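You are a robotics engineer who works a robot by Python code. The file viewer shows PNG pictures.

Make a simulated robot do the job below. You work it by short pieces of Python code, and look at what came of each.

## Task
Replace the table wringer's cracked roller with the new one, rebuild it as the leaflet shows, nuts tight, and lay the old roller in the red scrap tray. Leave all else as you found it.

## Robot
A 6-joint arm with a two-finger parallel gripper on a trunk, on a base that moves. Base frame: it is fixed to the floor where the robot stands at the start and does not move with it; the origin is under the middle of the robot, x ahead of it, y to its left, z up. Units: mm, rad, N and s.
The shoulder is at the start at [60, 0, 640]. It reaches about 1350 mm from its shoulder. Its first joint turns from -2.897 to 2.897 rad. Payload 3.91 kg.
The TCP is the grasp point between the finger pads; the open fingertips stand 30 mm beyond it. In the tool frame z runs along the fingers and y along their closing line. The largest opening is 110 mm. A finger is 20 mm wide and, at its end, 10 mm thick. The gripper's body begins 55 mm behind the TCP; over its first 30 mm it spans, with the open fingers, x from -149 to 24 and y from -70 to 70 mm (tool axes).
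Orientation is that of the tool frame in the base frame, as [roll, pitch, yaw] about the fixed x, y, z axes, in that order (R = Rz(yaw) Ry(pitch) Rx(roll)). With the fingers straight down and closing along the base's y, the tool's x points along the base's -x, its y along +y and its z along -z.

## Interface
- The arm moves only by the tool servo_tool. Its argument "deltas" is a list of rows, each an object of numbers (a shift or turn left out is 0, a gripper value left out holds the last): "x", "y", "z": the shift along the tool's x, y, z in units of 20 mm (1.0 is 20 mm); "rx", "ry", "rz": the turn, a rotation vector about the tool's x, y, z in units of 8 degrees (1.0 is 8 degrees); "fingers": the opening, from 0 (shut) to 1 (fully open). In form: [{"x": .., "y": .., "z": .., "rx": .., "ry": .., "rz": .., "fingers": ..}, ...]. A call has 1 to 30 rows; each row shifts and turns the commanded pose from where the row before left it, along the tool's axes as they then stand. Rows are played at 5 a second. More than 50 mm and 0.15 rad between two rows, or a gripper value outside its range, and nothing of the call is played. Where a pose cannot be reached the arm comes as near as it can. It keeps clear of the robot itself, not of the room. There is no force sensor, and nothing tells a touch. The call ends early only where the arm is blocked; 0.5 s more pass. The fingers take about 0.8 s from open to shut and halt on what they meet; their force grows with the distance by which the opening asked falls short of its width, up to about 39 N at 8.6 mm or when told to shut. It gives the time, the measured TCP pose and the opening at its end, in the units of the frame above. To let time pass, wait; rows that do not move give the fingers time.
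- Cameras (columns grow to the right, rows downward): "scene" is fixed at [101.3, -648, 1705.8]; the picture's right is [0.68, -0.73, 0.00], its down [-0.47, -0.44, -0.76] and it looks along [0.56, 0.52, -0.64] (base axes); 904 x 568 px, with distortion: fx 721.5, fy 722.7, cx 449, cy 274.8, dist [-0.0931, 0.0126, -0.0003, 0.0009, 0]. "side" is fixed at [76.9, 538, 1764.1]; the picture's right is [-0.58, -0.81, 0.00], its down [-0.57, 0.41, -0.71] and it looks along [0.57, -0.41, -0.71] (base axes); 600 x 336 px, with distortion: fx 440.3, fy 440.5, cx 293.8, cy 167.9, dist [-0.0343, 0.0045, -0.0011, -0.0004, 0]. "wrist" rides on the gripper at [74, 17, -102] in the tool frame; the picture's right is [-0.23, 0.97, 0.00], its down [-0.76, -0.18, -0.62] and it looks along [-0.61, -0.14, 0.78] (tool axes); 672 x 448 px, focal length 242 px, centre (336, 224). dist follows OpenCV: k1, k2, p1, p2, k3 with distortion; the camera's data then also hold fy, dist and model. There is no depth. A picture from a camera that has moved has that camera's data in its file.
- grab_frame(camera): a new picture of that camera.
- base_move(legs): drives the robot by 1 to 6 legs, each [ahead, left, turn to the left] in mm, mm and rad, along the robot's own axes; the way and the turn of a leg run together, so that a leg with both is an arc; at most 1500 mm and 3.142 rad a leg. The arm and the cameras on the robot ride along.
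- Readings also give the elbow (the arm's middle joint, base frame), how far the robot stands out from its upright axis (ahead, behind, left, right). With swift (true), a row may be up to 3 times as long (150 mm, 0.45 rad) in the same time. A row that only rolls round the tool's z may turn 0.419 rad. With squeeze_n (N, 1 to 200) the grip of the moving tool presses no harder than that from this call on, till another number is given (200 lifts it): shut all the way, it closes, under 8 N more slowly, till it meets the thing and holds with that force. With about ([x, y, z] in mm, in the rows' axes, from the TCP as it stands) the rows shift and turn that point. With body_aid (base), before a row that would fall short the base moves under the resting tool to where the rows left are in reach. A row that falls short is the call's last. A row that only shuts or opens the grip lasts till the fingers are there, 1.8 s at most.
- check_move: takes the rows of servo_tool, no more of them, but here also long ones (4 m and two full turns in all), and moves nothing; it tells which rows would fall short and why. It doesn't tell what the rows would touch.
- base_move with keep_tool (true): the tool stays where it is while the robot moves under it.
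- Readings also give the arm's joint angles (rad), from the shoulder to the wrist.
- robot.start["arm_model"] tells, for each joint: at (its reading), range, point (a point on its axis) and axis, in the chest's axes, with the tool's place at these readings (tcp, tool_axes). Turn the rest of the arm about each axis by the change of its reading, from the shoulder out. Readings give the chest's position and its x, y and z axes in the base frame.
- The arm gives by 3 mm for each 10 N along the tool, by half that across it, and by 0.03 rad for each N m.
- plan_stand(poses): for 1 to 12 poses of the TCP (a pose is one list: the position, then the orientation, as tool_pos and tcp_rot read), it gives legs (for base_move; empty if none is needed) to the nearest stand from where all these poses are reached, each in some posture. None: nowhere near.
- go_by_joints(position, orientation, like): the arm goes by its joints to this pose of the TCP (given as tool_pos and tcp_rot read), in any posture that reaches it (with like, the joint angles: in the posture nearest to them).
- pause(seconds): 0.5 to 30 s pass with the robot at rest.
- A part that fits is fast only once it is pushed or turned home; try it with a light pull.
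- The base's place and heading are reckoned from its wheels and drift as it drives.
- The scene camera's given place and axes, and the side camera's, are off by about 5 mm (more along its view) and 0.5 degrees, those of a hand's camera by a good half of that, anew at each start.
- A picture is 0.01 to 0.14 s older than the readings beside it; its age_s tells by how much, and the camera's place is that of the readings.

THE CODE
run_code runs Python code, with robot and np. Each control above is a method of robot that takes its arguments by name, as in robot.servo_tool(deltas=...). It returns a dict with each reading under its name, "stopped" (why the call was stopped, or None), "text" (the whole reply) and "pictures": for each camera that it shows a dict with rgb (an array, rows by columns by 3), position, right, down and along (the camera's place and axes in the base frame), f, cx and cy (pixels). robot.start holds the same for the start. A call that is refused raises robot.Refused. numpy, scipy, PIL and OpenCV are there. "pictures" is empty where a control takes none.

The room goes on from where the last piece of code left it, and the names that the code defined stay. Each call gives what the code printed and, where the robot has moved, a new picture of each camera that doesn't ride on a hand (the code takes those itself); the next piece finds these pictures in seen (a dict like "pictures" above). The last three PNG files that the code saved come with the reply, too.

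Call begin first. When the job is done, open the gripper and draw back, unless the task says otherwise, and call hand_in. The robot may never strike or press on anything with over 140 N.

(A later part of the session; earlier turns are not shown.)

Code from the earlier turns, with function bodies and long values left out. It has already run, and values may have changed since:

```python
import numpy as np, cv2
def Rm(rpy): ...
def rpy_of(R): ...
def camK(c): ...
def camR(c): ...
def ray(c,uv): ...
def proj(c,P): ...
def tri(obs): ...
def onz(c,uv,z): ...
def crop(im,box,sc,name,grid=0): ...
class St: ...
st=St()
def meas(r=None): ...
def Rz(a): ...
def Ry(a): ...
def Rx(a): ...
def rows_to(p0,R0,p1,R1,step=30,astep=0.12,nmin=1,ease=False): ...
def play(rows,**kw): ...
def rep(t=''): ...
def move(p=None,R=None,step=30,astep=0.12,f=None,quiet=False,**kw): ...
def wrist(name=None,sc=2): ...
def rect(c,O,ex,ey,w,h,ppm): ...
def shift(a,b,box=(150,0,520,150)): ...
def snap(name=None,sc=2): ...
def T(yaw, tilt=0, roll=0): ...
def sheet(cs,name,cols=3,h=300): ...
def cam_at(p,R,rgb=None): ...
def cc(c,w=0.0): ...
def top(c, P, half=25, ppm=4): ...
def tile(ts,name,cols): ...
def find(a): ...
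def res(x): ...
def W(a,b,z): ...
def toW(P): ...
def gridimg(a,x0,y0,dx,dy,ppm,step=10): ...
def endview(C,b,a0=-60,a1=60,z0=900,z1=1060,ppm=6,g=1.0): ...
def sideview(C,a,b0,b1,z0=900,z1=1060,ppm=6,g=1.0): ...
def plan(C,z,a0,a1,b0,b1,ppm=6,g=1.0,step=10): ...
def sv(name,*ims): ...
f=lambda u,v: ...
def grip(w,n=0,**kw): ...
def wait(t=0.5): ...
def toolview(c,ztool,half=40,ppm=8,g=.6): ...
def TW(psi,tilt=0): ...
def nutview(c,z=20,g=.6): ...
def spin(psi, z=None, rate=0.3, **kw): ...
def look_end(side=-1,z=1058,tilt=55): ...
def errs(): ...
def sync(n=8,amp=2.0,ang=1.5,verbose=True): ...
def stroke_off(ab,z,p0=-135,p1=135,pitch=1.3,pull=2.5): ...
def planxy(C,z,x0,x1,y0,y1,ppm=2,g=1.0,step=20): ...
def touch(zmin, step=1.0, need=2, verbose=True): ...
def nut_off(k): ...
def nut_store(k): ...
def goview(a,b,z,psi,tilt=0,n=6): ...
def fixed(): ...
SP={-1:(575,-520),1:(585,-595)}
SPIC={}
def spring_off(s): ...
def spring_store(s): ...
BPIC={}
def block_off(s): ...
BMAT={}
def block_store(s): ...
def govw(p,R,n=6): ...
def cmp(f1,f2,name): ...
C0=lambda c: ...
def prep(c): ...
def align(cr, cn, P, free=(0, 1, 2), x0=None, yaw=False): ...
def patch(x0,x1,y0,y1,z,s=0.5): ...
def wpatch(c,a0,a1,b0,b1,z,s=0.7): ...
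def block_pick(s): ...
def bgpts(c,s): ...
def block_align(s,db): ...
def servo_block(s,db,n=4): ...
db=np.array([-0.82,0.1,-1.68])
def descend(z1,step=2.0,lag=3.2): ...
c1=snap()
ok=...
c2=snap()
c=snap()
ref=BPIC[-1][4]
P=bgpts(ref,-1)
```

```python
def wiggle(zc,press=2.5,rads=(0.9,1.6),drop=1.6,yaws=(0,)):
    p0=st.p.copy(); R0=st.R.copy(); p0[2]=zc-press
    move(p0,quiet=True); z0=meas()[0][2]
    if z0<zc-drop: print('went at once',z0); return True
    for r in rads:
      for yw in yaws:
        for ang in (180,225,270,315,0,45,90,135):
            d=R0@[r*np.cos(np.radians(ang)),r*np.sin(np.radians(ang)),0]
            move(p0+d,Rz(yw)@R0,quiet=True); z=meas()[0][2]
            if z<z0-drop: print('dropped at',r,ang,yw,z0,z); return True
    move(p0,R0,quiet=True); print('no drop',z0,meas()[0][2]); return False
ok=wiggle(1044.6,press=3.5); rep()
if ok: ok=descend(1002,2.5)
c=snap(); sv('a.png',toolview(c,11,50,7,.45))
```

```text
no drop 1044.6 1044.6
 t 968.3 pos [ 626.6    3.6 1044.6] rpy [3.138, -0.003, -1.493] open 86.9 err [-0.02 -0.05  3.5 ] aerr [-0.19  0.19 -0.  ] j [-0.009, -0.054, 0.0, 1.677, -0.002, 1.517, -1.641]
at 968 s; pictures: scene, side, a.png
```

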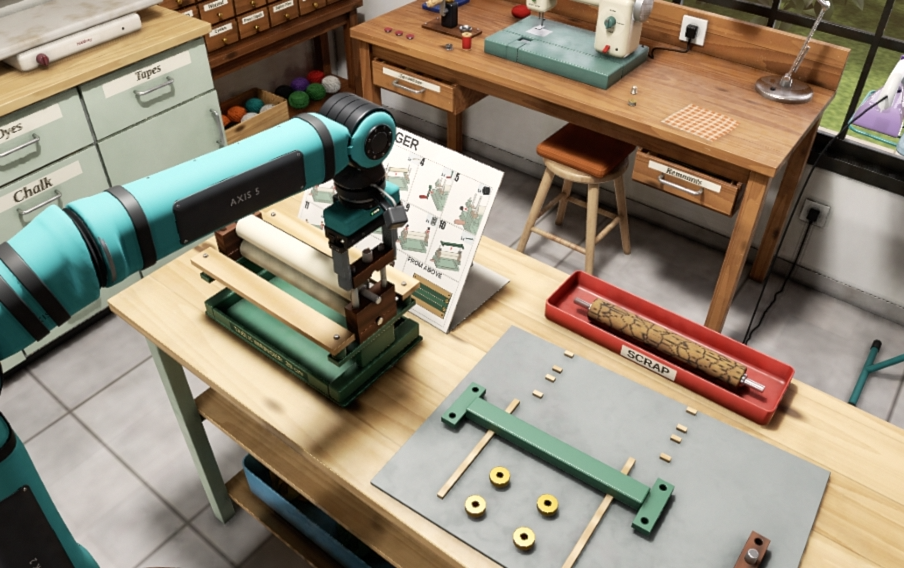

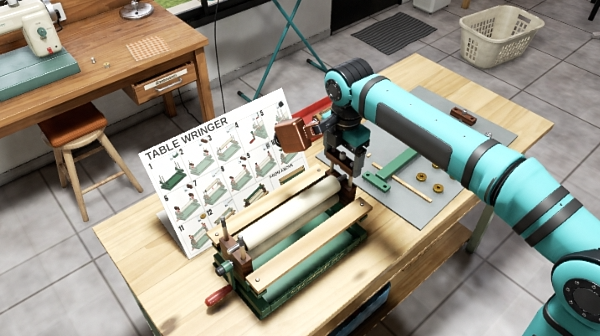

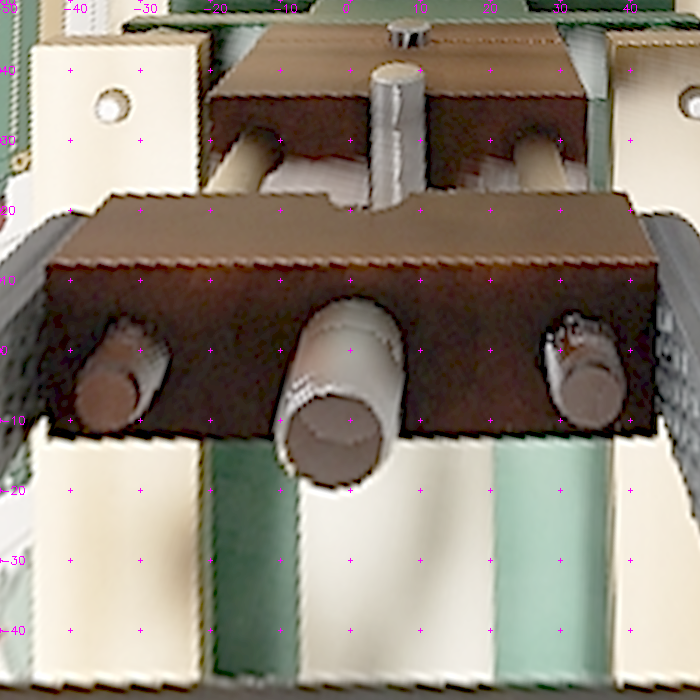

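```python
move([st.p[0],st.p[1],1052],step=3); wait(); cref=snap(); P=bgpts(cref,-1); p0=st.p.copy(); R0=st.R.copy()
for d in [(1,0),(2.2,0),(0,0),(-1,0),(-2.2,0),(0,0),(0,1),(0,2.2),(0,0),(0,-1),(0,-2.2),(0,0)]:
    move(p0+R0@[d[0],d[1],0],quiet=True); c=snap(); r,q=align(cref,c,P,yaw=True); print(d,'tool moved',-r,q,errs()[:3])
```

```text
t 969.5 pos [ 626.7    5.1 1051.6] rpy [3.138, -0.003, -1.493] open 86.9 err [ 0.08  1.45 -0.4 ] aerr [-0.19  0.19 -0.  ] j [-0.007, -0.052, 0.0, 1.665, -0.002, 1.529, -1.641]
(1, 0) tool moved [-0.01  0.   -0.   -0.  ] 1.0 [ 0.    2.45 -0.3 ]
(2.2, 0) tool moved [-0.03  0.07 -0.08 -0.07] 0.99 [-0.09  3.55 -0.2 ]
(0, 0) tool moved [-0.11  0.04 -0.04 -0.06] 0.99 [ 0.08  1.35 -0.2 ]
(-1, 0) tool moved [ 0.02  0.08 -0.1  -0.02] 0.99 [ 0.16  0.46 -0.2 ]
(-2.2, 0) tool moved [ 0.05  0.04 -0.14  0.03] 1.0 [ 0.25 -0.64 -0.2 ]
(0, 0) tool moved [-0.15  0.02  0.06  0.15] 0.99 [ 0.08  1.55 -0.5 ]
(0, 1) tool moved [-0.03  0.02  0.17  0.06] 0.99 [ 0.98  1.53 -0.6 ]
(0, 2.2) tool moved [-0.03 -0.17  0.27 -0.12] 0.99 [ 2.08  1.53 -0.6 ]
(0, 0) tool moved [-0.05  0.1  -0.44 -0.1 ] 0.99 [-0.22  0.15 -0.5 ]
(0, -1) tool moved [-0.04 -0.05 -0.42 -0.09] 0.99 [-1.11  0.08 -0.6 ]
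(0, -2.2) tool moved [ 0.    0.02 -0.42 -0.07] 0.99 [-2.21 -0.02 -0.6 ]
(0, 0) tool moved [-0.01  0.15 -0.37 -0.03] 0.99 [-0.02  0.15 -0.6 ]
at 975 s; pictures: scene, side
```

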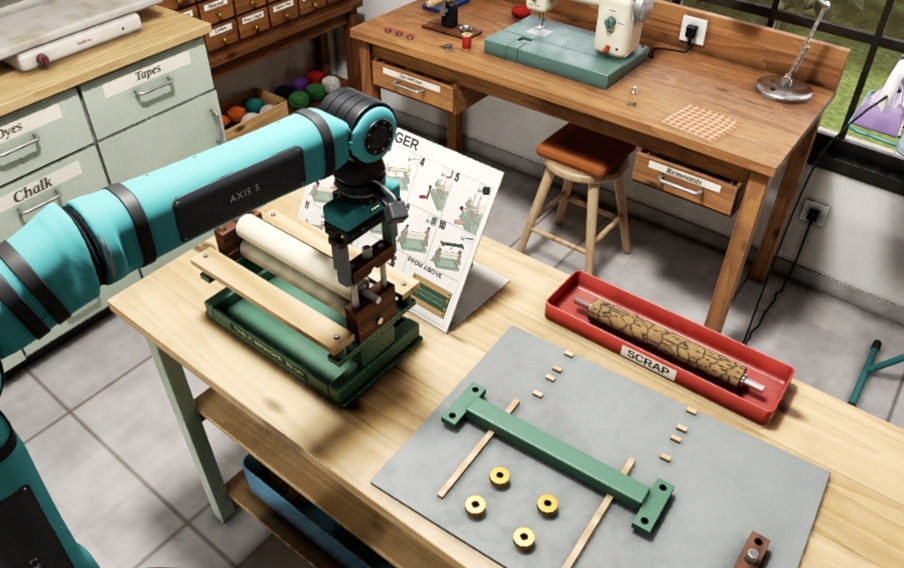

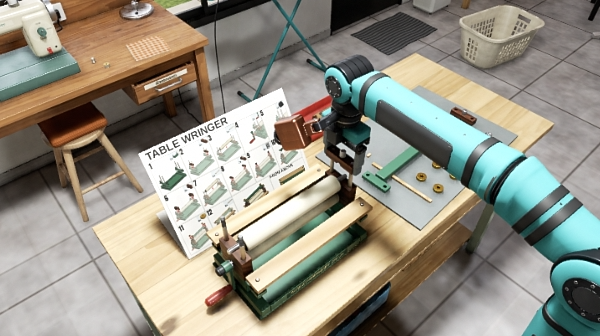

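```python
move([st.p[0],st.p[1],1058],step=3)
for z in np.arange(1056,1036,-1.5):
    move([st.p[0],st.p[1],z],quiet=True); print(z,meas()[0][2],errs(),st.r['joint angles'])
c=snap(); sv('a.png',toolview(c,11,50,7,.45))
```

```text
t 975.6 pos [ 627.3    4.7 1056.7] rpy [3.137, -0.002, -1.493] open 86.9 err [ 0.68  1.05 -1.3 ] aerr [-0.13  0.25 -0.  ] j [-0.007, -0.052, 0.0, 1.655, -0.002, 1.539, -1.641]
1056.0 1056.7 [ 0.68  1.05  0.7  -0.13  0.14 -0.  ] [-0.009, -0.052, 0.0, 1.655, -0.002, 1.539, -1.641]
1054.5 1055.6 [-1.32  0.85  1.1  -0.13  0.14 -0.  ] [-0.007, -0.052, 0.0, 1.658, -0.002, 1.536, -1.641]
1053.0 1052.7 [-0.22  0.35 -0.3  -0.13  0.14 -0.  ] [-0.007, -0.052, 0.0, 1.662, -0.002, 1.532, -1.641]
1051.5 1052.2 [ 0.28  1.15  0.7  -0.13  0.14 -0.  ] [-0.007, -0.052, 0.0, 1.663, -0.002, 1.531, -1.641]
1050.0 1050.9 [-1.82  0.45  0.9  -0.13  0.14 -0.  ] [-0.007, -0.052, 0.0, 1.665, -0.002, 1.527, -1.641]
1048.5 1049.4 [-0.22  0.35  0.9  -0.13  0.14 -0.  ] [-0.007, -0.054, 0.0, 1.669, -0.002, 1.525, -1.641]
1047.0 1047.3 [ 0.28 -0.35  0.3  -0.13  0.14 -0.  ] [-0.007, -0.054, 0.0, 1.672, -0.002, 1.522, -1.641]
1045.5 1045.5 [ 0.28  0.75  0.   -0.13  0.14 -0.  ] [-0.007, -0.054, 0.0, 1.676, -0.002, 1.518, -1.641]
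1044.0 1045.4 [ 0.28  0.75  1.4  -0.13  0.14 -0.  ] [-0.009, -0.054, 0.0, 1.676, -0.002, 1.518, -1.641]
1042.5 1045.0 [-1.02 -0.05  2.5  -0.17  0.02 -0.18] [-0.009, -0.052, 0.0, 1.677, -0.002, 1.517, -1.639]
1041.0 1045.0 [-0.92  0.05  4.   -0.29  0.01 -0.18] [-0.009, -0.052, 0.0, 1.676, -0.003, 1.517, -1.639]
1039.5 1045.0 [-0.92  0.05  5.5  -0.17  0.02 -0.18] [-0.009, -0.052, 0.0, 1.676, -0.002, 1.517, -1.639]
1038.0 1044.9 [-1.02 -0.05  6.9  -0.17  0.02 -0.18] [-0.007, -0.052, 0.0, 1.677, -0.002, 1.517, -1.641]
1036.5 1044.9 [-1.02 -0.05  8.4  -0.17 -0.05 -0.18] [-0.007, -0.052, 0.0, 1.677, -0.002, 1.517, -1.641]
at 982 s; pictures: scene, side, a.png
```

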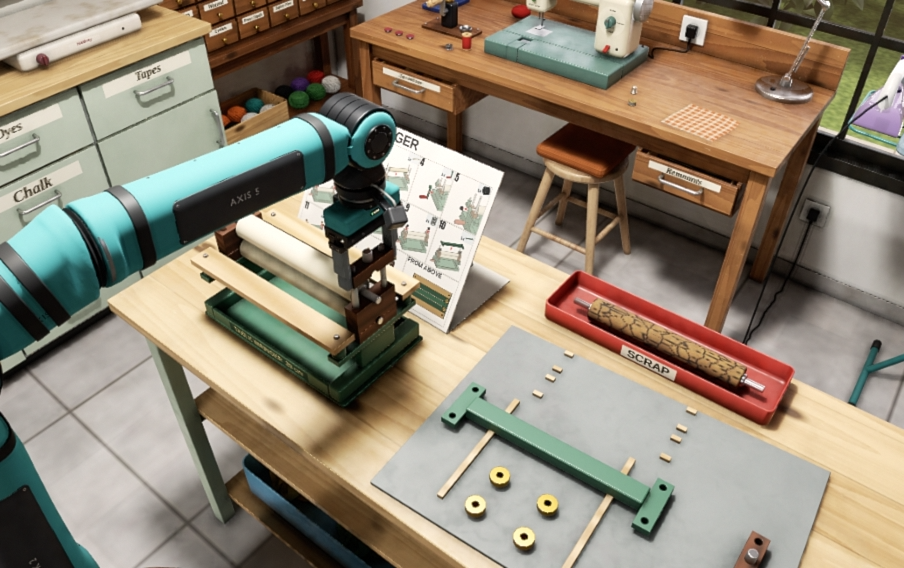

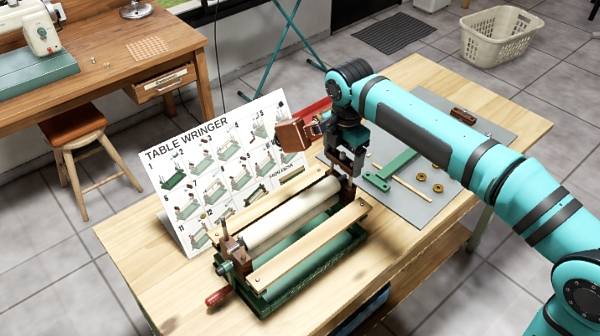

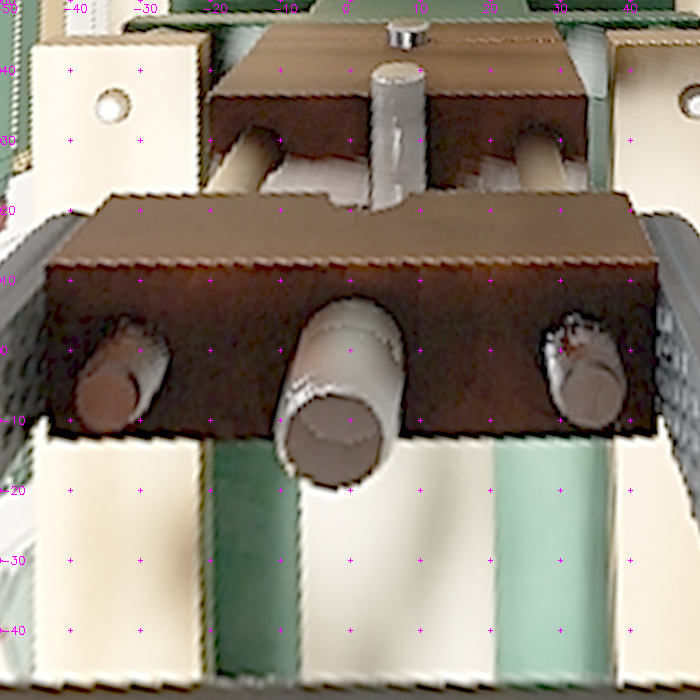

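```python
move([st.p[0],st.p[1],1049],step=3); print(grip(0,4,squeeze_n=4)); rep()
for z in np.arange(1047.5,1039,-1.5):
    move([st.p[0],st.p[1],z],quiet=True); print(z,meas()[0][2],errs(),st.r['opening'])
c=snap(); f=fixed(); sv('a.png',toolview(c,11,50,7,.45)); sv('b.png',crop(f['scene']['rgb'],(325,235,405,325),9,None),crop(f['side']['rgb'],(320,145,370,201.25),14.4,None)[:810].repeat(1,0) if False else crop(f['side']['rgb'],(320,145,374,199),15,None))
```

```text
t 983.4 pos [ 627.2    5.4 1048.2] rpy [3.139, 0.0, -1.489] open 86.9 err [ 0.58  1.75 -0.8 ] aerr [-0.01  0.15  0.22] j [-0.007, -0.052, 0.0, 1.67, -0.002, 1.525, -1.644]
87.8
 t 984.4 pos [ 626.6    3.7 1049.1] rpy [-3.141, 0.008, -1.494] open 87.8 err [-0.02  0.05  0.1 ] aerr [ 0.46  0.   -0.06] j [-0.003, -0.054, 0.0, 1.67, 0.007, 1.524, -1.648]
1047.5 1049.1 [-0.02  0.05  1.6   0.46  0.   -0.06] 87.8
1046.0 1047.2 [-0.62  0.35  1.2   0.34  0.06 -0.  ] 87.8
1044.5 1045.4 [-0.92  0.05  0.9   0.34  0.06 -0.  ] 87.8
1043.0 1045.2 [-0.92 -0.05  2.2   0.41 -0.06  0.05] 87.8
1041.5 1042.4 [-1.02 -1.35  0.9  -0.03 -0.32  0.17] 87.8
1040.0 1042.2 [-1.42 -0.55  2.2  -0.03 -0.32  0.17] 88.2
at 988 s; pictures: scene, side, a.png, b.png
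```

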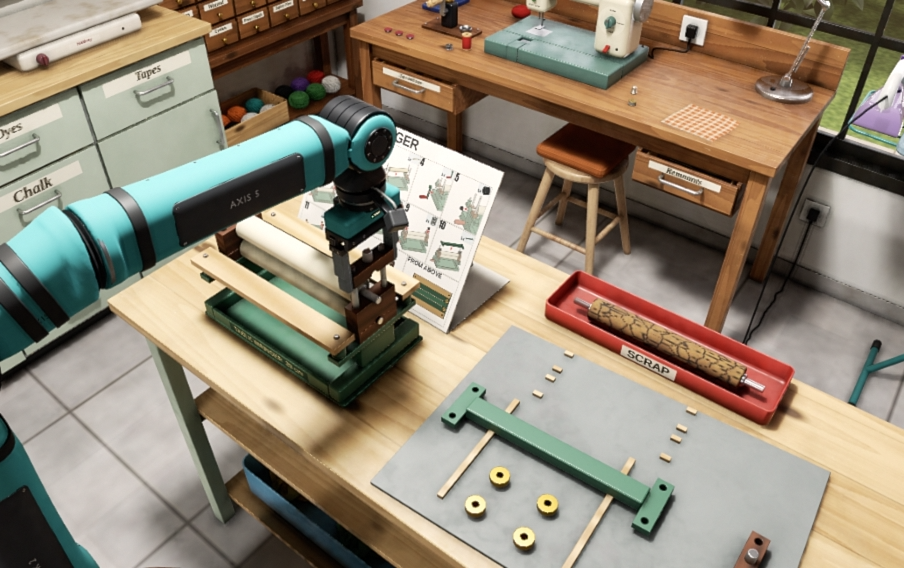

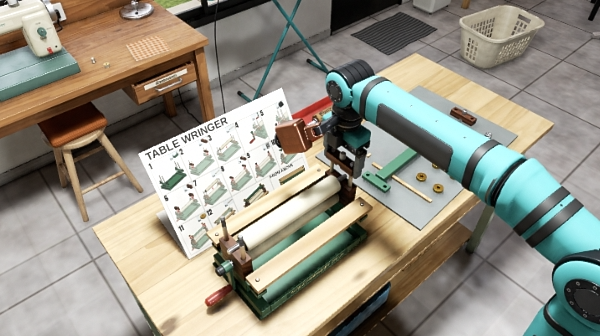

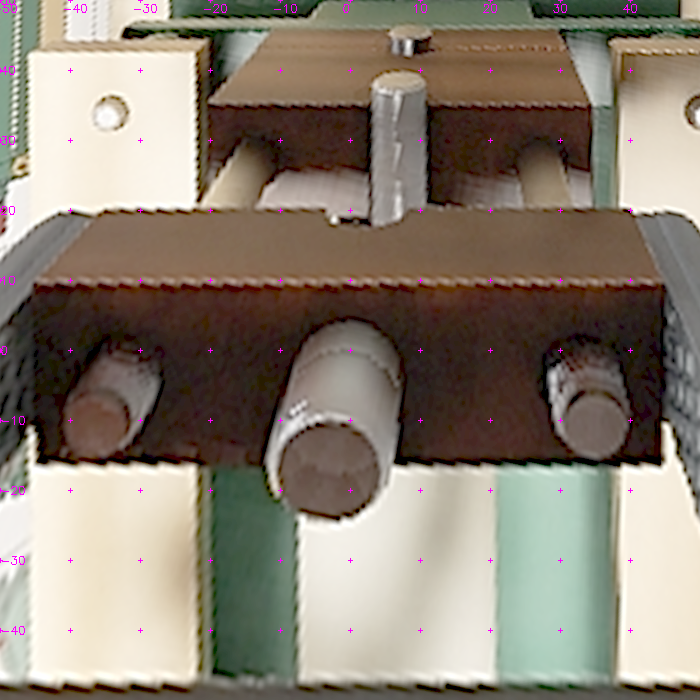

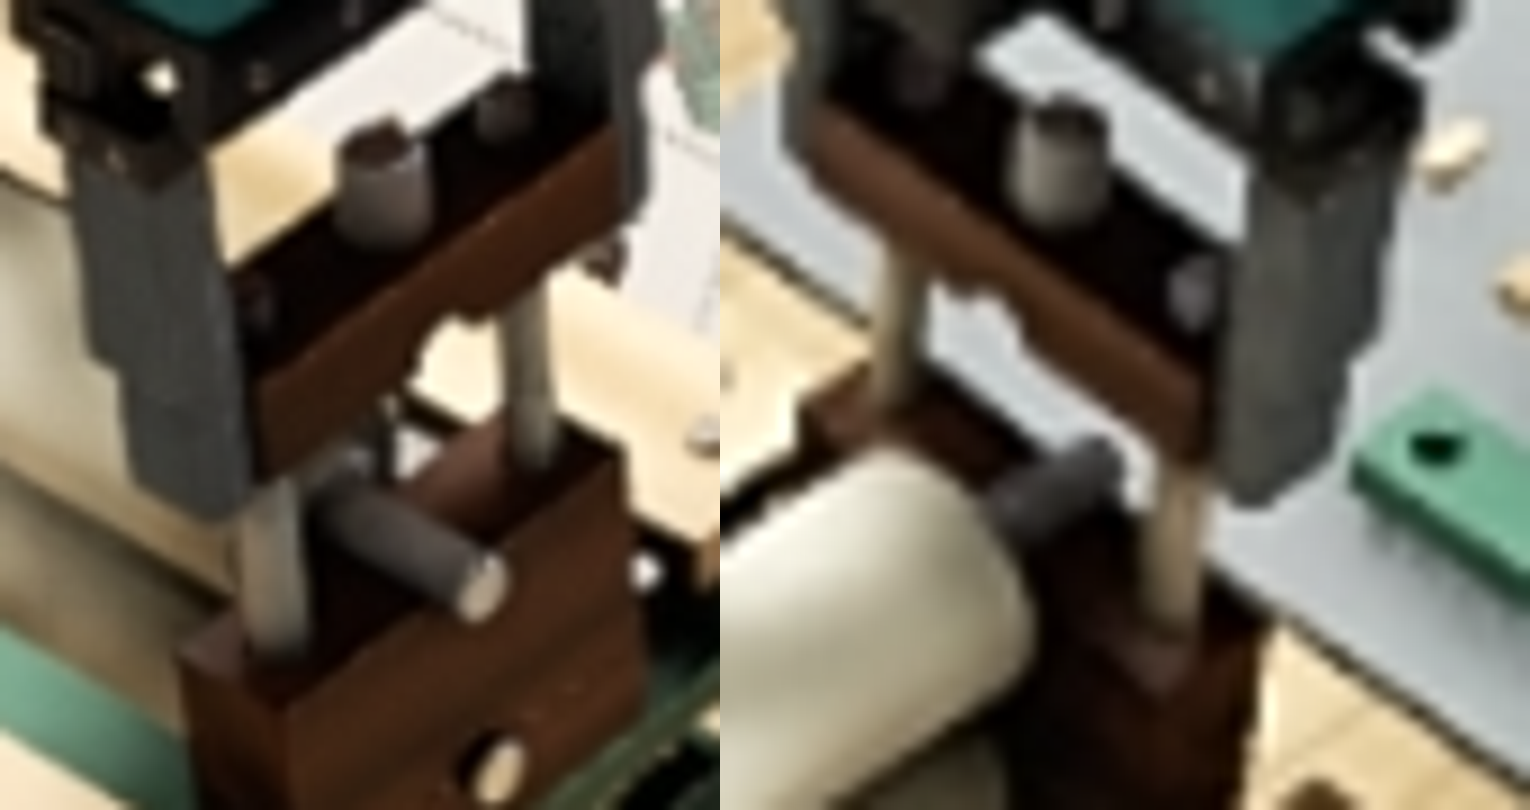

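```python
grip(104,squeeze_n=200); wait(1.5); c=snap(); rep()
move([st.p[0],st.p[1],1125],step=10); sync(6)
ce=look_end(-1,1040,60)
sv('a.png',endview(cc(ce,.3),-160,z0=940,ppm=9,g=.55)); sv('b.png',toolview(c,11,50,7,.45))
```

```text
t 989.6 pos [ 626.1    3.2 1038.2] rpy [-3.14, 0.005, -1.49] open 104.1 err [-0.52 -0.45 -1.8 ] aerr [ 0.29 -0.07  0.17] j [-0.003, -0.056, 0.0, 1.688, 0.005, 1.506, -1.648]
 t 991.8 pos [ 624.8    3.3 1123.2] rpy [-3.139, 0.005, -1.49] open 104.1 err [-1.82 -0.35 -1.8 ] aerr [ 0.3  -0.13  0.17] j [-0.003, -0.042, 0.0, 1.518, 0.007, 1.66, -1.648]
sync [-0.15 -0.6  -0.95  0.13  0.05 -0.07] sd [0.86 0.83 0.77 0.08 0.13 0.23]
 t 1000.2 pos [ 631.1  -49.9 1040.5] rpy [-3.136, 1.046, -1.484] open 104.1 err [1.52 0.26 0.5 ] aerr [-0.05 -0.17 -0.06] j [0.372, 0.059, 0.0, 1.749, 0.935, 1.82, -2.021]
at 1004 s; pictures: scene, side, a.png, b.png
```

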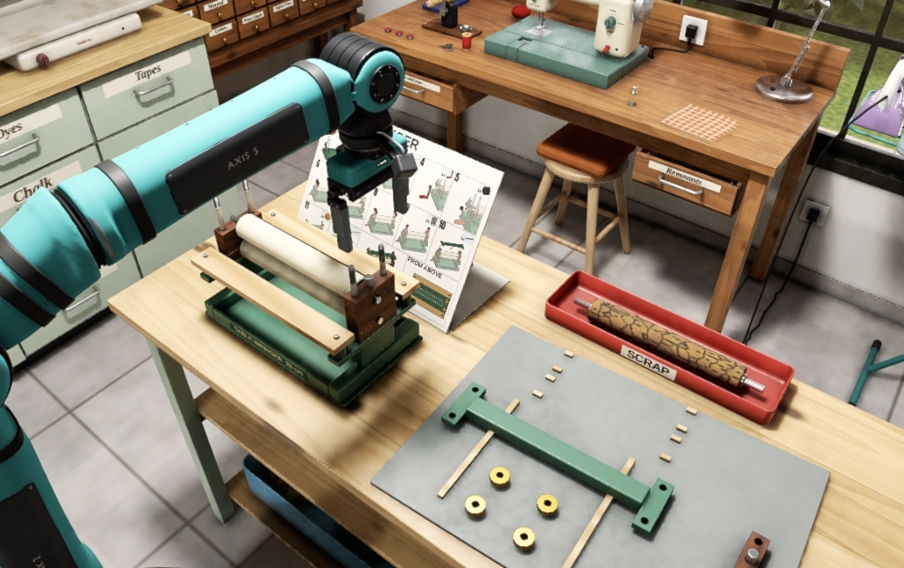

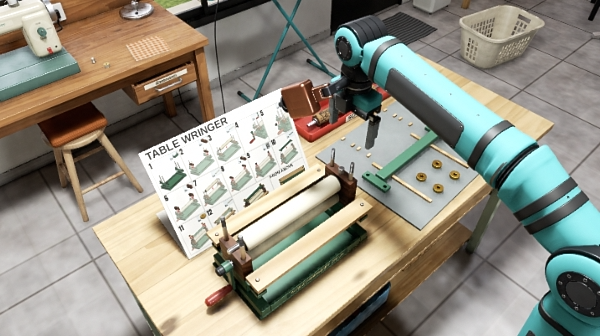

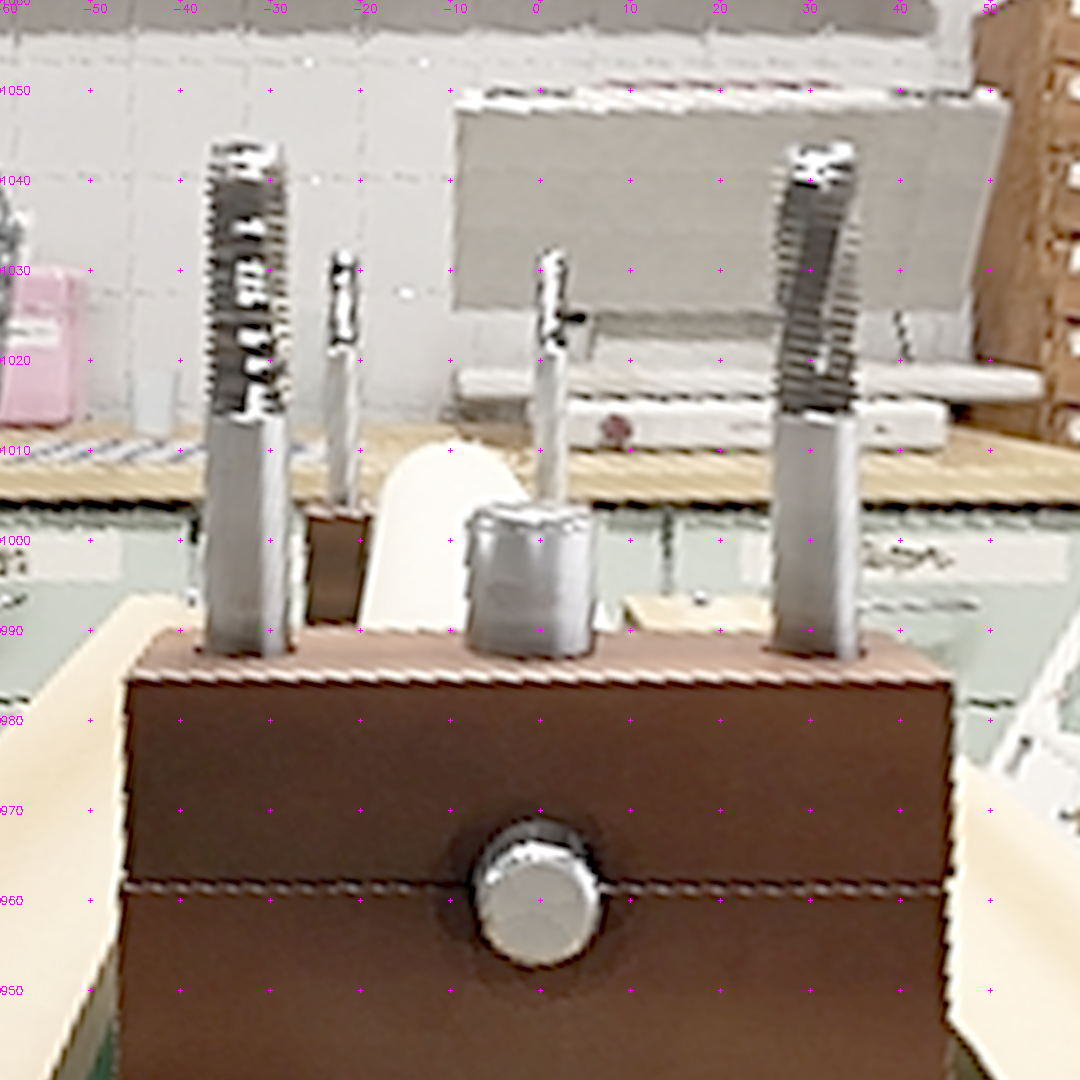

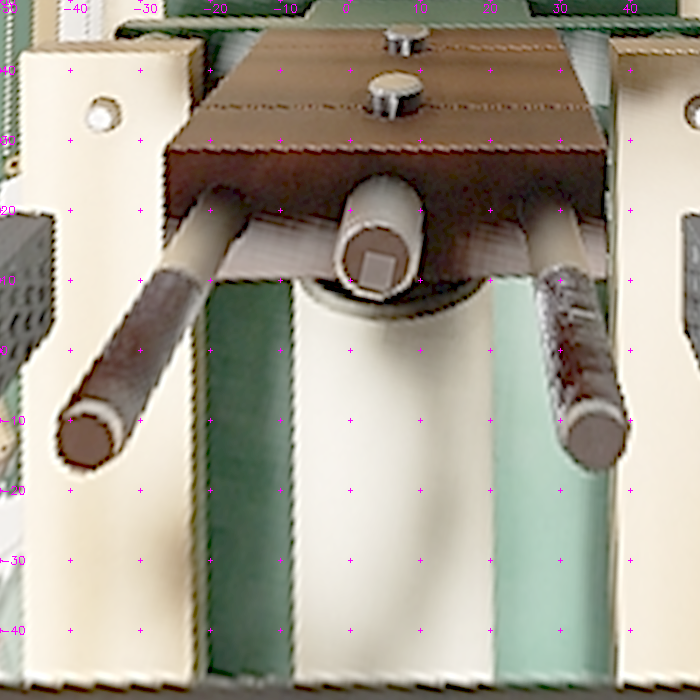

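```python
cb=block_pick(1)
d1,_=align(BMAT[1][0],cb,patch(-11,14,-40,40,11))
c=block_align(1,d1)
d2,q=align(BPIC[1][-2],c,patch(-11,14,-40,40,11)); print(d1,d2,q)
if np.abs(d1-d2)[:2].max()>0.4: c=servo_block(1,(d1+d2)/2,3)
```

```text
sync [ 0.6  -0.39  1.78 -0.02 -0.08  0.06] sd [0.63 0.62 0.78 0.11 0.1  0.2 ]
 t 1020.0 pos [ 704.5 -625.5  840.4] rpy [3.141, -0.001, -1.488] open 104.1 err [-0.5 -0.5  1.9] aerr [-0.06  0.03 -0.01] j [0.77, 0.548, 0.0, 1.237, 0.002, 1.351, -2.424]
open vs released (array([-0.26, -0.49,  0.39]), np.float64(0.97))
86.7
 t 1023.2 pos [ 705.1 -625.5  861.6] rpy [3.141, -0.002, -1.488] open 86.7 err [ 0.1 -0.5  1.6] aerr [-0.12  0.02 -0.01] j [0.77, 0.541, 0.0, 1.21, -0.002, 1.382, -2.424]
in hand vs ref (array([ 0.51,  0.26, -3.2 ]), np.float64(0.24)) (array([-0.53, -0.02, -0.94]), np.float64(0.98))
sync [-0.56  1.6  -2.24 -0.26  0.01 -0.01] sd [0.73 0.86 0.8  0.09 0.1  0.18]
bg [-0.62  0.53 -0.15 -0.17] 0.96 to fix [-0.1   0.55] [   0.   159.6 1082. ]
bg [-0.21 -0.47 -0.63 -0.18] 0.96 to fix [ 0.32 -0.46] [  -0.55  159.7  1082.  ]
bg [-0.6   0.5  -0.26 -0.19] 0.97 to fix [-0.07  0.52] [  -0.09  159.38 1082.  ]
bg [-0.12 -0.52 -0.87 -0.16] 0.96 to fix [ 0.4 -0.5] [  -0.61  159.45 1082.  ]
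[-0.53 -0.02 -0.94] [-0.21  0.03 -1.31] 0.95
at 1046 s; pictures: scene, side, a.png
```

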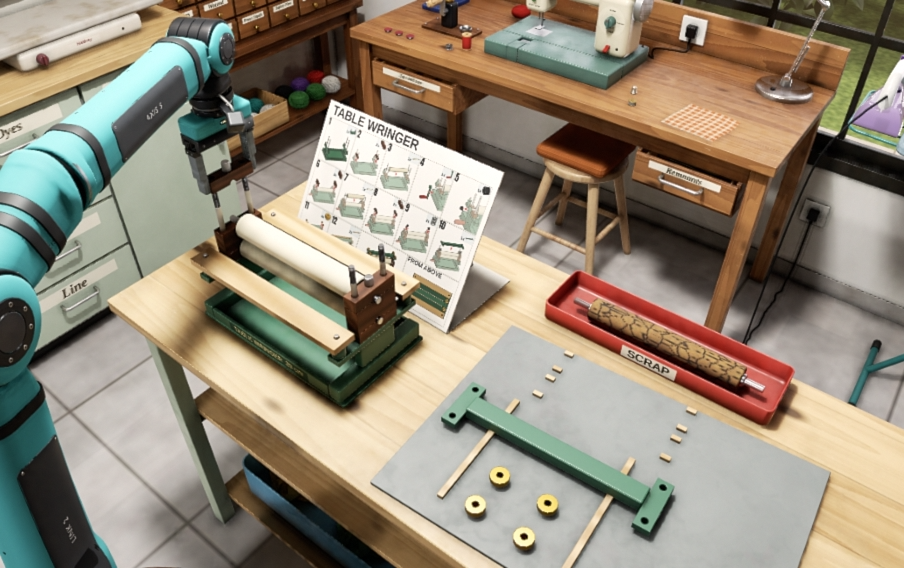

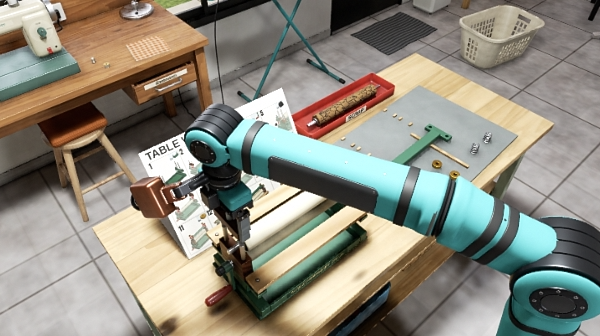

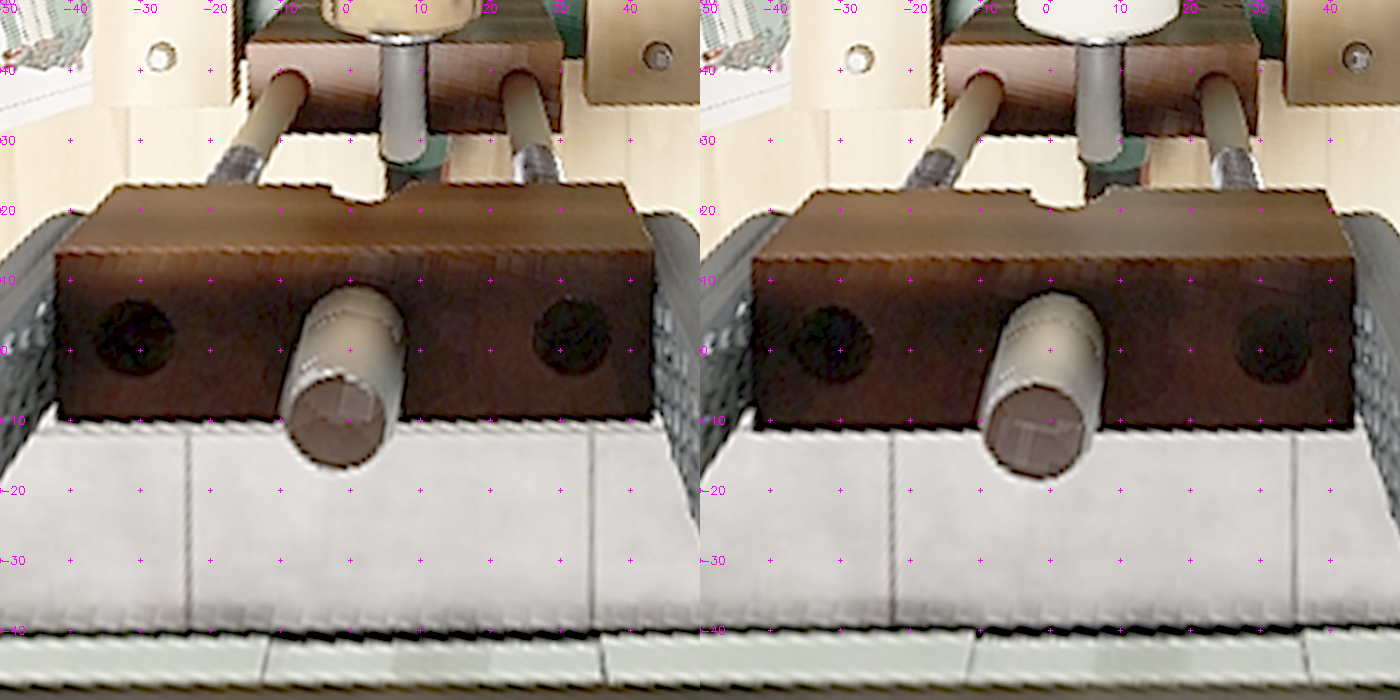

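```python
ok=descend(1060,1.5); c1=snap()
if ok: ok=descend(1002,2.5)
c2=snap(); sheet([c1,c2],'a.png',2); rep()
```

```text
down [(1080.5, 1.4), (1079.0, 0.9), (1077.5, 1.0), (1076.0, 0.2), (1074.5, 1.1), (1073.0, 0.7), (1071.5, -0.5), (1070.0, 0.5), (1068.5, 1.7), (1067.0, 1.0), (1065.5, 0.5), (1064.0, 1.4), (1062.5, 0.4), (1061.0, -0.5), (1060.0, 0.0)]
down [(1057.5, 0.7), (1055.0, 0.9), (1052.5, -0.4), (1050.0, -1.0), (1047.5, 0.1), (1045.0, 1.6), (1042.5, 1.7), (1040.0, 0.7), (1037.5, 0.9), (1035.0, -0.2), (1032.5, 1.0), (1030.0, -0.1), (1027.5, 1.6), (1025.0, 1.6), (1022.5, 0.6), (1020.0, 1.4), (1017.5, 0.5), (1015.0, 1.3), (1012.5, 1.0), (1010.0, 2.9), (1007.5, 2.1), (1005.0, 2.7), (1002.5, 0.3), (1002.0, -0.1)]
 t 1066.1 pos [ 598.6  323.1 1001.9] rpy [3.142, 0.003, -1.492] open 86.7 err [ 0.12  0.51 -0.1 ] aerr [ 0.17 -0.01 -0.24] j [-0.539, 0.049, 0.0, 1.644, 0.005, 1.443, -1.114]
at 1066 s; pictures: scene, side, a.png
```

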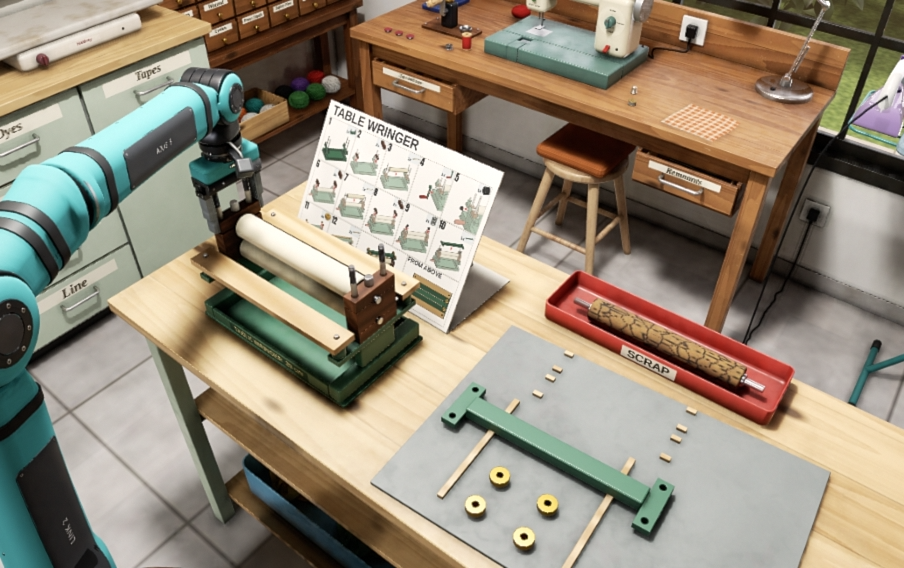

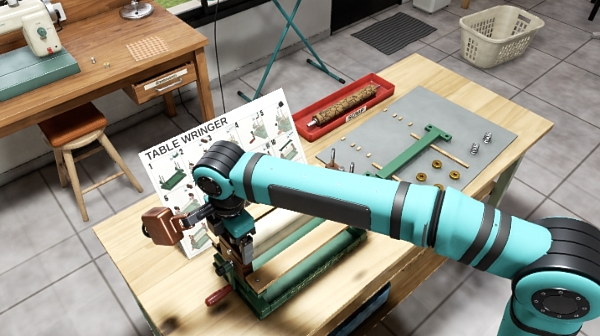

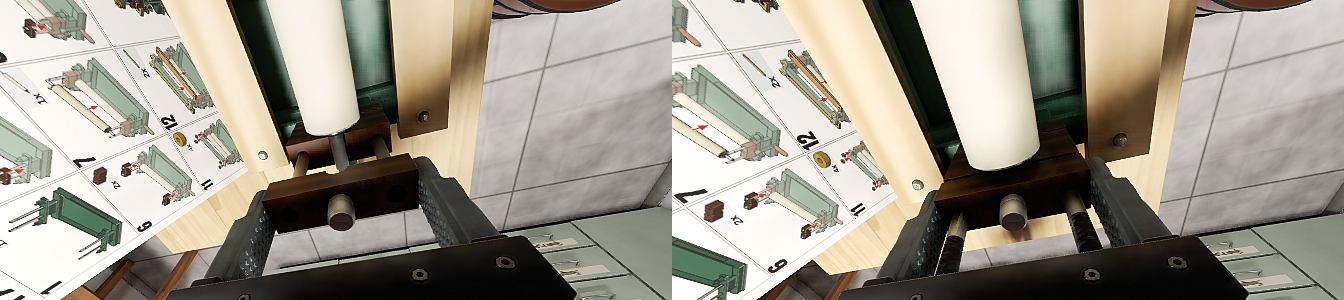

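```python
ok=touch(991,need=4); zc=meas()[0][2]; c=snap(); print('seat vs ref',align(BPIC[1][2],c,patch(-11,14,-40,40,11)),align(BPIC[1][2],c,bgpts(BPIC[1][2],1)))
move([st.p[0],st.p[1],zc-0.5],quiet=True); grip(104); move([st.p[0],st.p[1],1110],step=10); 
def spring_pick(s):
    x,y=SP[s]
    move([st.p[0],st.p[1],1115],step=30,quiet=True)
    move([580,-300,1115],T(0),step=40,f=42,quiet=True); move([x,y,1000],step=40,quiet=True); move([x,y,890],step=30,quiet=True); sync(8); wait(); c0=snap()
    move([x,y,849.5],step=8); wait(); c1=snap()
    sv('a.png',toolview(c0,52,30,8),toolview(c1,12,30,8),toolview(SPIC[s][3],12,30,8)); return c1
c1=spring_pick(-1)
```

```text
touch True [(1002.0, 1001.9), (1001.0, 1001.8), (1000.0, 1000.6), (999.0, 999.5), (998.0, 999.0), (997.0, 998.0), (996.0, 997.6), (995.0, 997.6), (994.0, 997.5), (993.0, 997.5), (992.0, 997.5)]
seat vs ref (array([-1.33, -0.09,  0.09]), np.float64(0.94)) (array([-0.38,  0.57, -0.98]), np.float64(0.93))
 t 1073.8 pos [ 598.5  321.6 1110.1] rpy [3.139, 0.0, -1.49] open 103.8 err [ 0.02 -0.99  0.1 ] aerr [-0.01  0.15 -0.12] j [-0.541, 0.061, 0.0, 1.431, 0.002, 1.646, -1.112]
sync [-0.46  0.88 -2.15  0.19  0.07  0.03] sd [0.81 0.34 0.29 0.11 0.13 0.04]
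 t 1089.2 pos [ 575.5 -518.5  850. ] rpy [-3.141, 0.001, -3.141] open 42.5 err [0.5 1.5 0.5] aerr [-0.03 -0.06  0.03] j [0.791, 0.26, 0.0, 1.658, 0.002, 1.218, -0.792]
at 1090 s; pictures: scene, side, a.png
```

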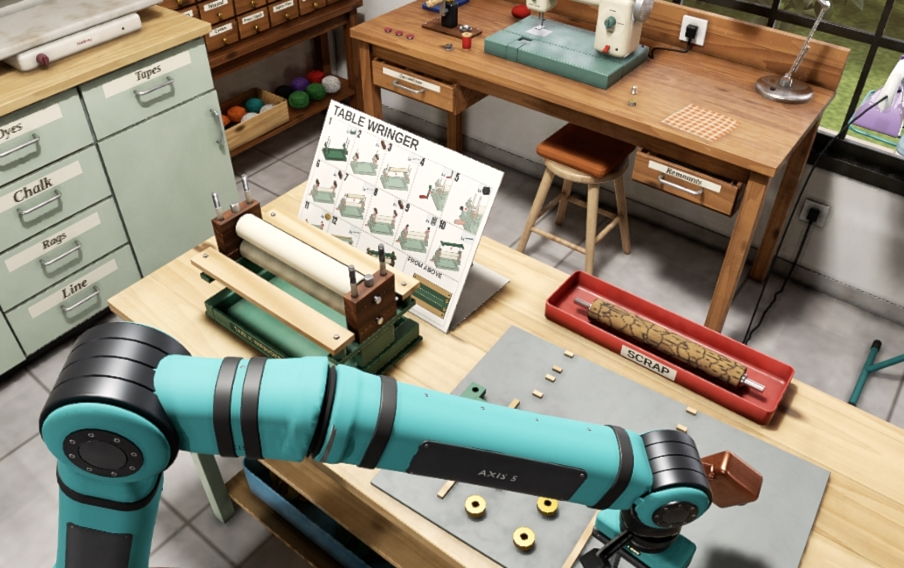

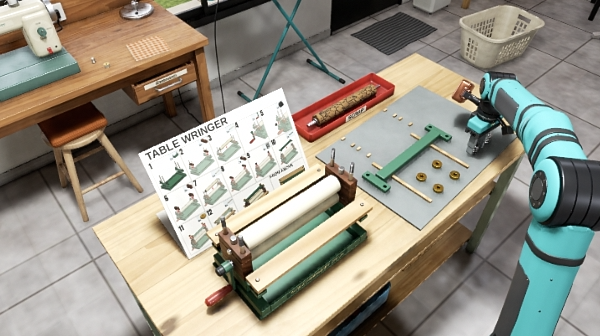

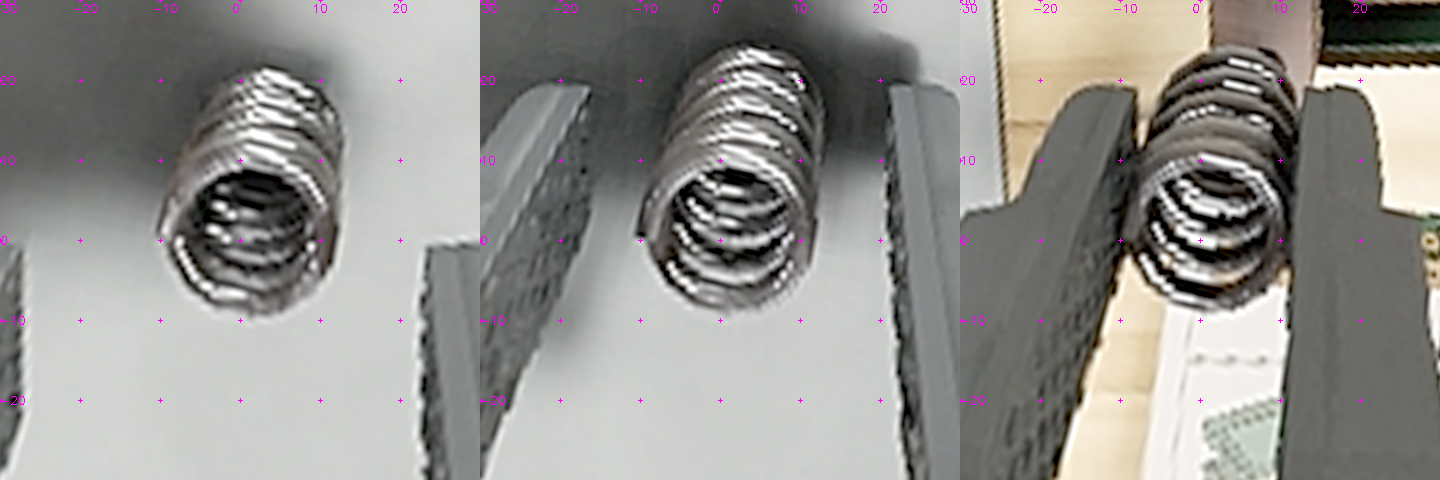

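```python
def spring_carry(s):
    x,y=SP[s]; b=160*s; ref=SPIC[s][2]
    print(grip(0,2,squeeze_n=20)); move([x,y,870],step=5,quiet=True); move([x,y,1000],step=30,quiet=True); move([580,-300,1115],step=35,quiet=True)
    move(W(0,b,1115),TW(0),step=35,quiet=True); move(W(0,b,1095),quiet=True); sync(10); move(W(0,b,1052),step=6,quiet=True)
    lo,hi=(b-25,b+60) if s<0 else (b-60,b+25)
    P=np.vstack([wpatch(ref,-100,-50,lo,hi,936),wpatch(ref,-46,-38,b-16,b+16,987.5),wpatch(ref,60,100,b+15 if s<0 else b-50,b+50 if s<0 else b-15,936)])
    for i in range(3):
        wait(); c=snap(); ds,q1=align(ref,c,patch(-9,20,-7,8,14,.4),free=(0,1)); d,q=align(ref,c,P,x0=(0,0,2)); e=d[:2]-ds
        print('spring',ds,q1,'bg',d,q,'fix',e,toW(st.p))
        if np.abs(e).max()<0.5: break
        move(st.p+st.R@np.r_[e*0.7,0],quiet=True)
    sv('a.png',toolview(ref,46,45,8,.55),toolview(c,46,45,8,.55))
spring_carry(-1)
```

```text
22.2
sync [-0.53 -0.37 -0.01 -0.02 -0.08 -0.  ] sd [0.82 0.76 0.5  0.15 0.16 0.18]
spring [-0.63 -0.27] 0.91 bg [-0.82  0.22  2.14] 0.96 fix [-0.19  0.49] [   0. -160. 1052.]
at 1109 s; pictures: scene, side, a.png
```

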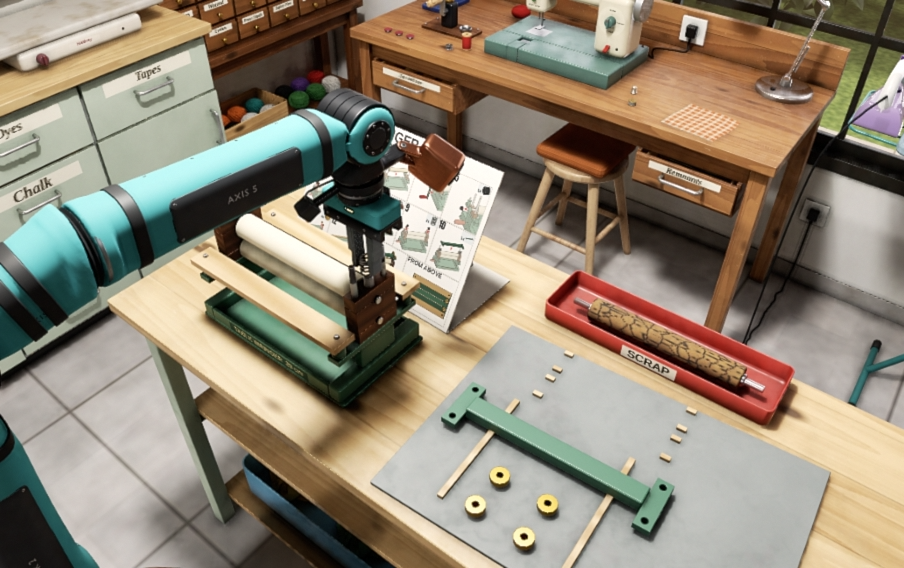

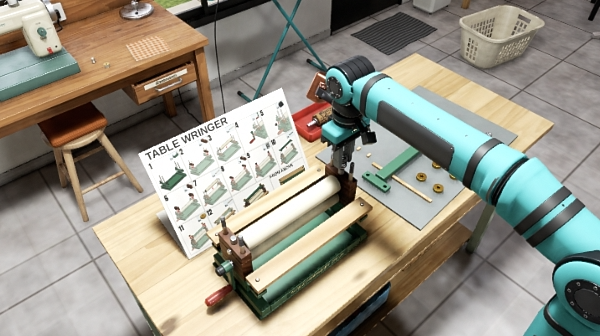

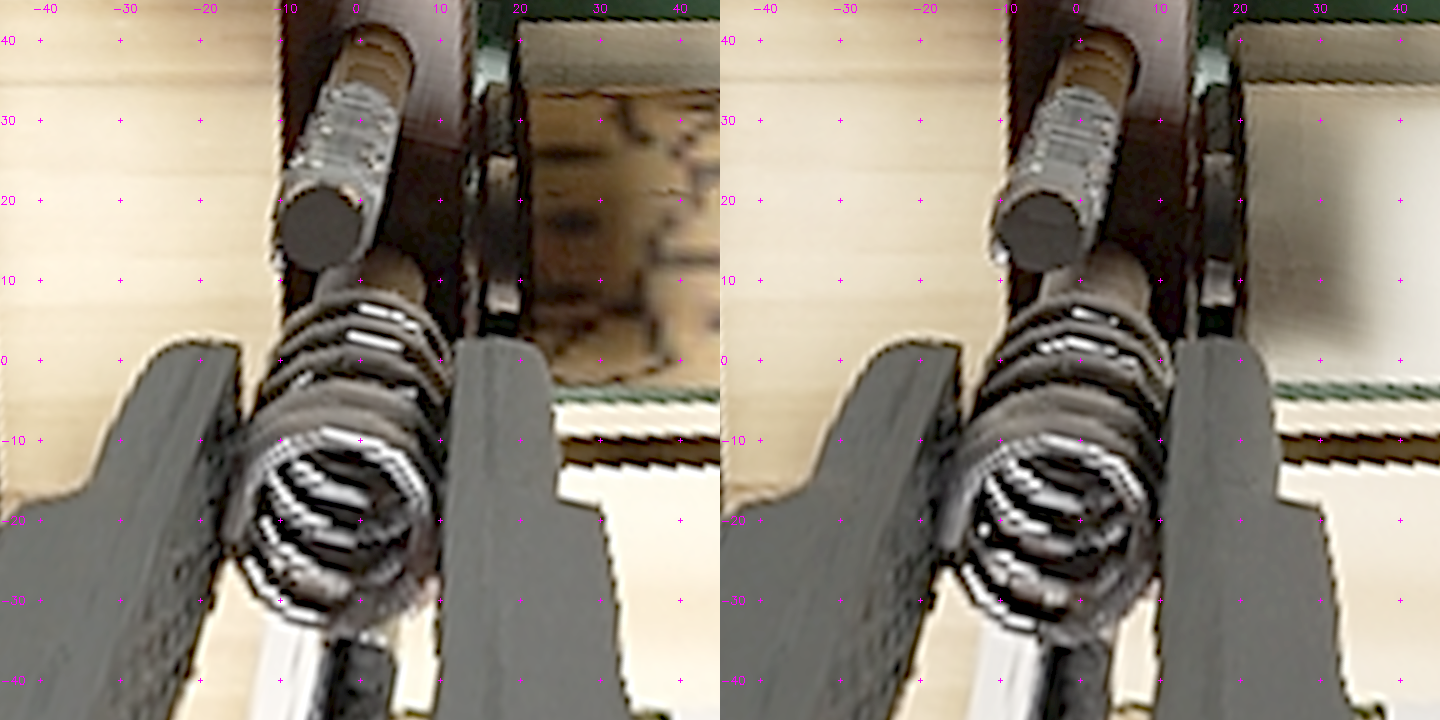

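```python
def spring_seat(s):
    ok=descend(1035,1.5,lag=3.0)
    if not ok: return False
    ok=touch(1026,need=3); zc=meas()[0][2]; c0=snap()
    if not ok or zc>1035: return False
    move([st.p[0],st.p[1],zc-0.5],quiet=True); grip(26,1); grip(38); c1=snap(); move([st.p[0],st.p[1],1095],step=8,quiet=True); wait(); c2=snap()
    sv('b.png',toolview(SPIC[s][0],12,30,8),toolview(c1,12,30,8),toolview(c2,76,30,8)); return True
if spring_seat(-1): c1=spring_pick(1)
```

```text
down [(1050.5, 0.6), (1049.0, 0.0), (1047.5, 0.6), (1046.0, -0.6), (1044.5, -0.2), (1043.0, 0.5), (1041.5, 0.2), (1040.0, -0.2), (1038.5, 0.4), (1037.0, -0.1), (1035.5, -0.9), (1035.0, 0.8)]
touch True [(1035.0, 1035.8), (1034.0, 1035.8), (1033.0, 1034.0), (1032.0, 1032.6), (1031.0, 1031.7), (1030.0, 1031.3), (1029.0, 1028.6), (1028.0, 1028.6), (1027.0, 1028.6), (1026.0, 1028.5)]
sync [ 0.66  0.19 -0.96  0.06  0.12 -0.03] sd [0.53 0.93 0.47 0.12 0.11 0.11]
 t 1138.4 pos [ 584.6 -595.9  850.9] rpy [-3.14, 0.0, 3.14] open 42.0 err [-0.4 -0.9  1.4] aerr [-0.09  0.   -0.09] j [0.848, 0.361, 0.0, 1.513, 0.0, 1.262, -0.848]
at 1139 s; pictures: scene, side, b.png, a.png
```

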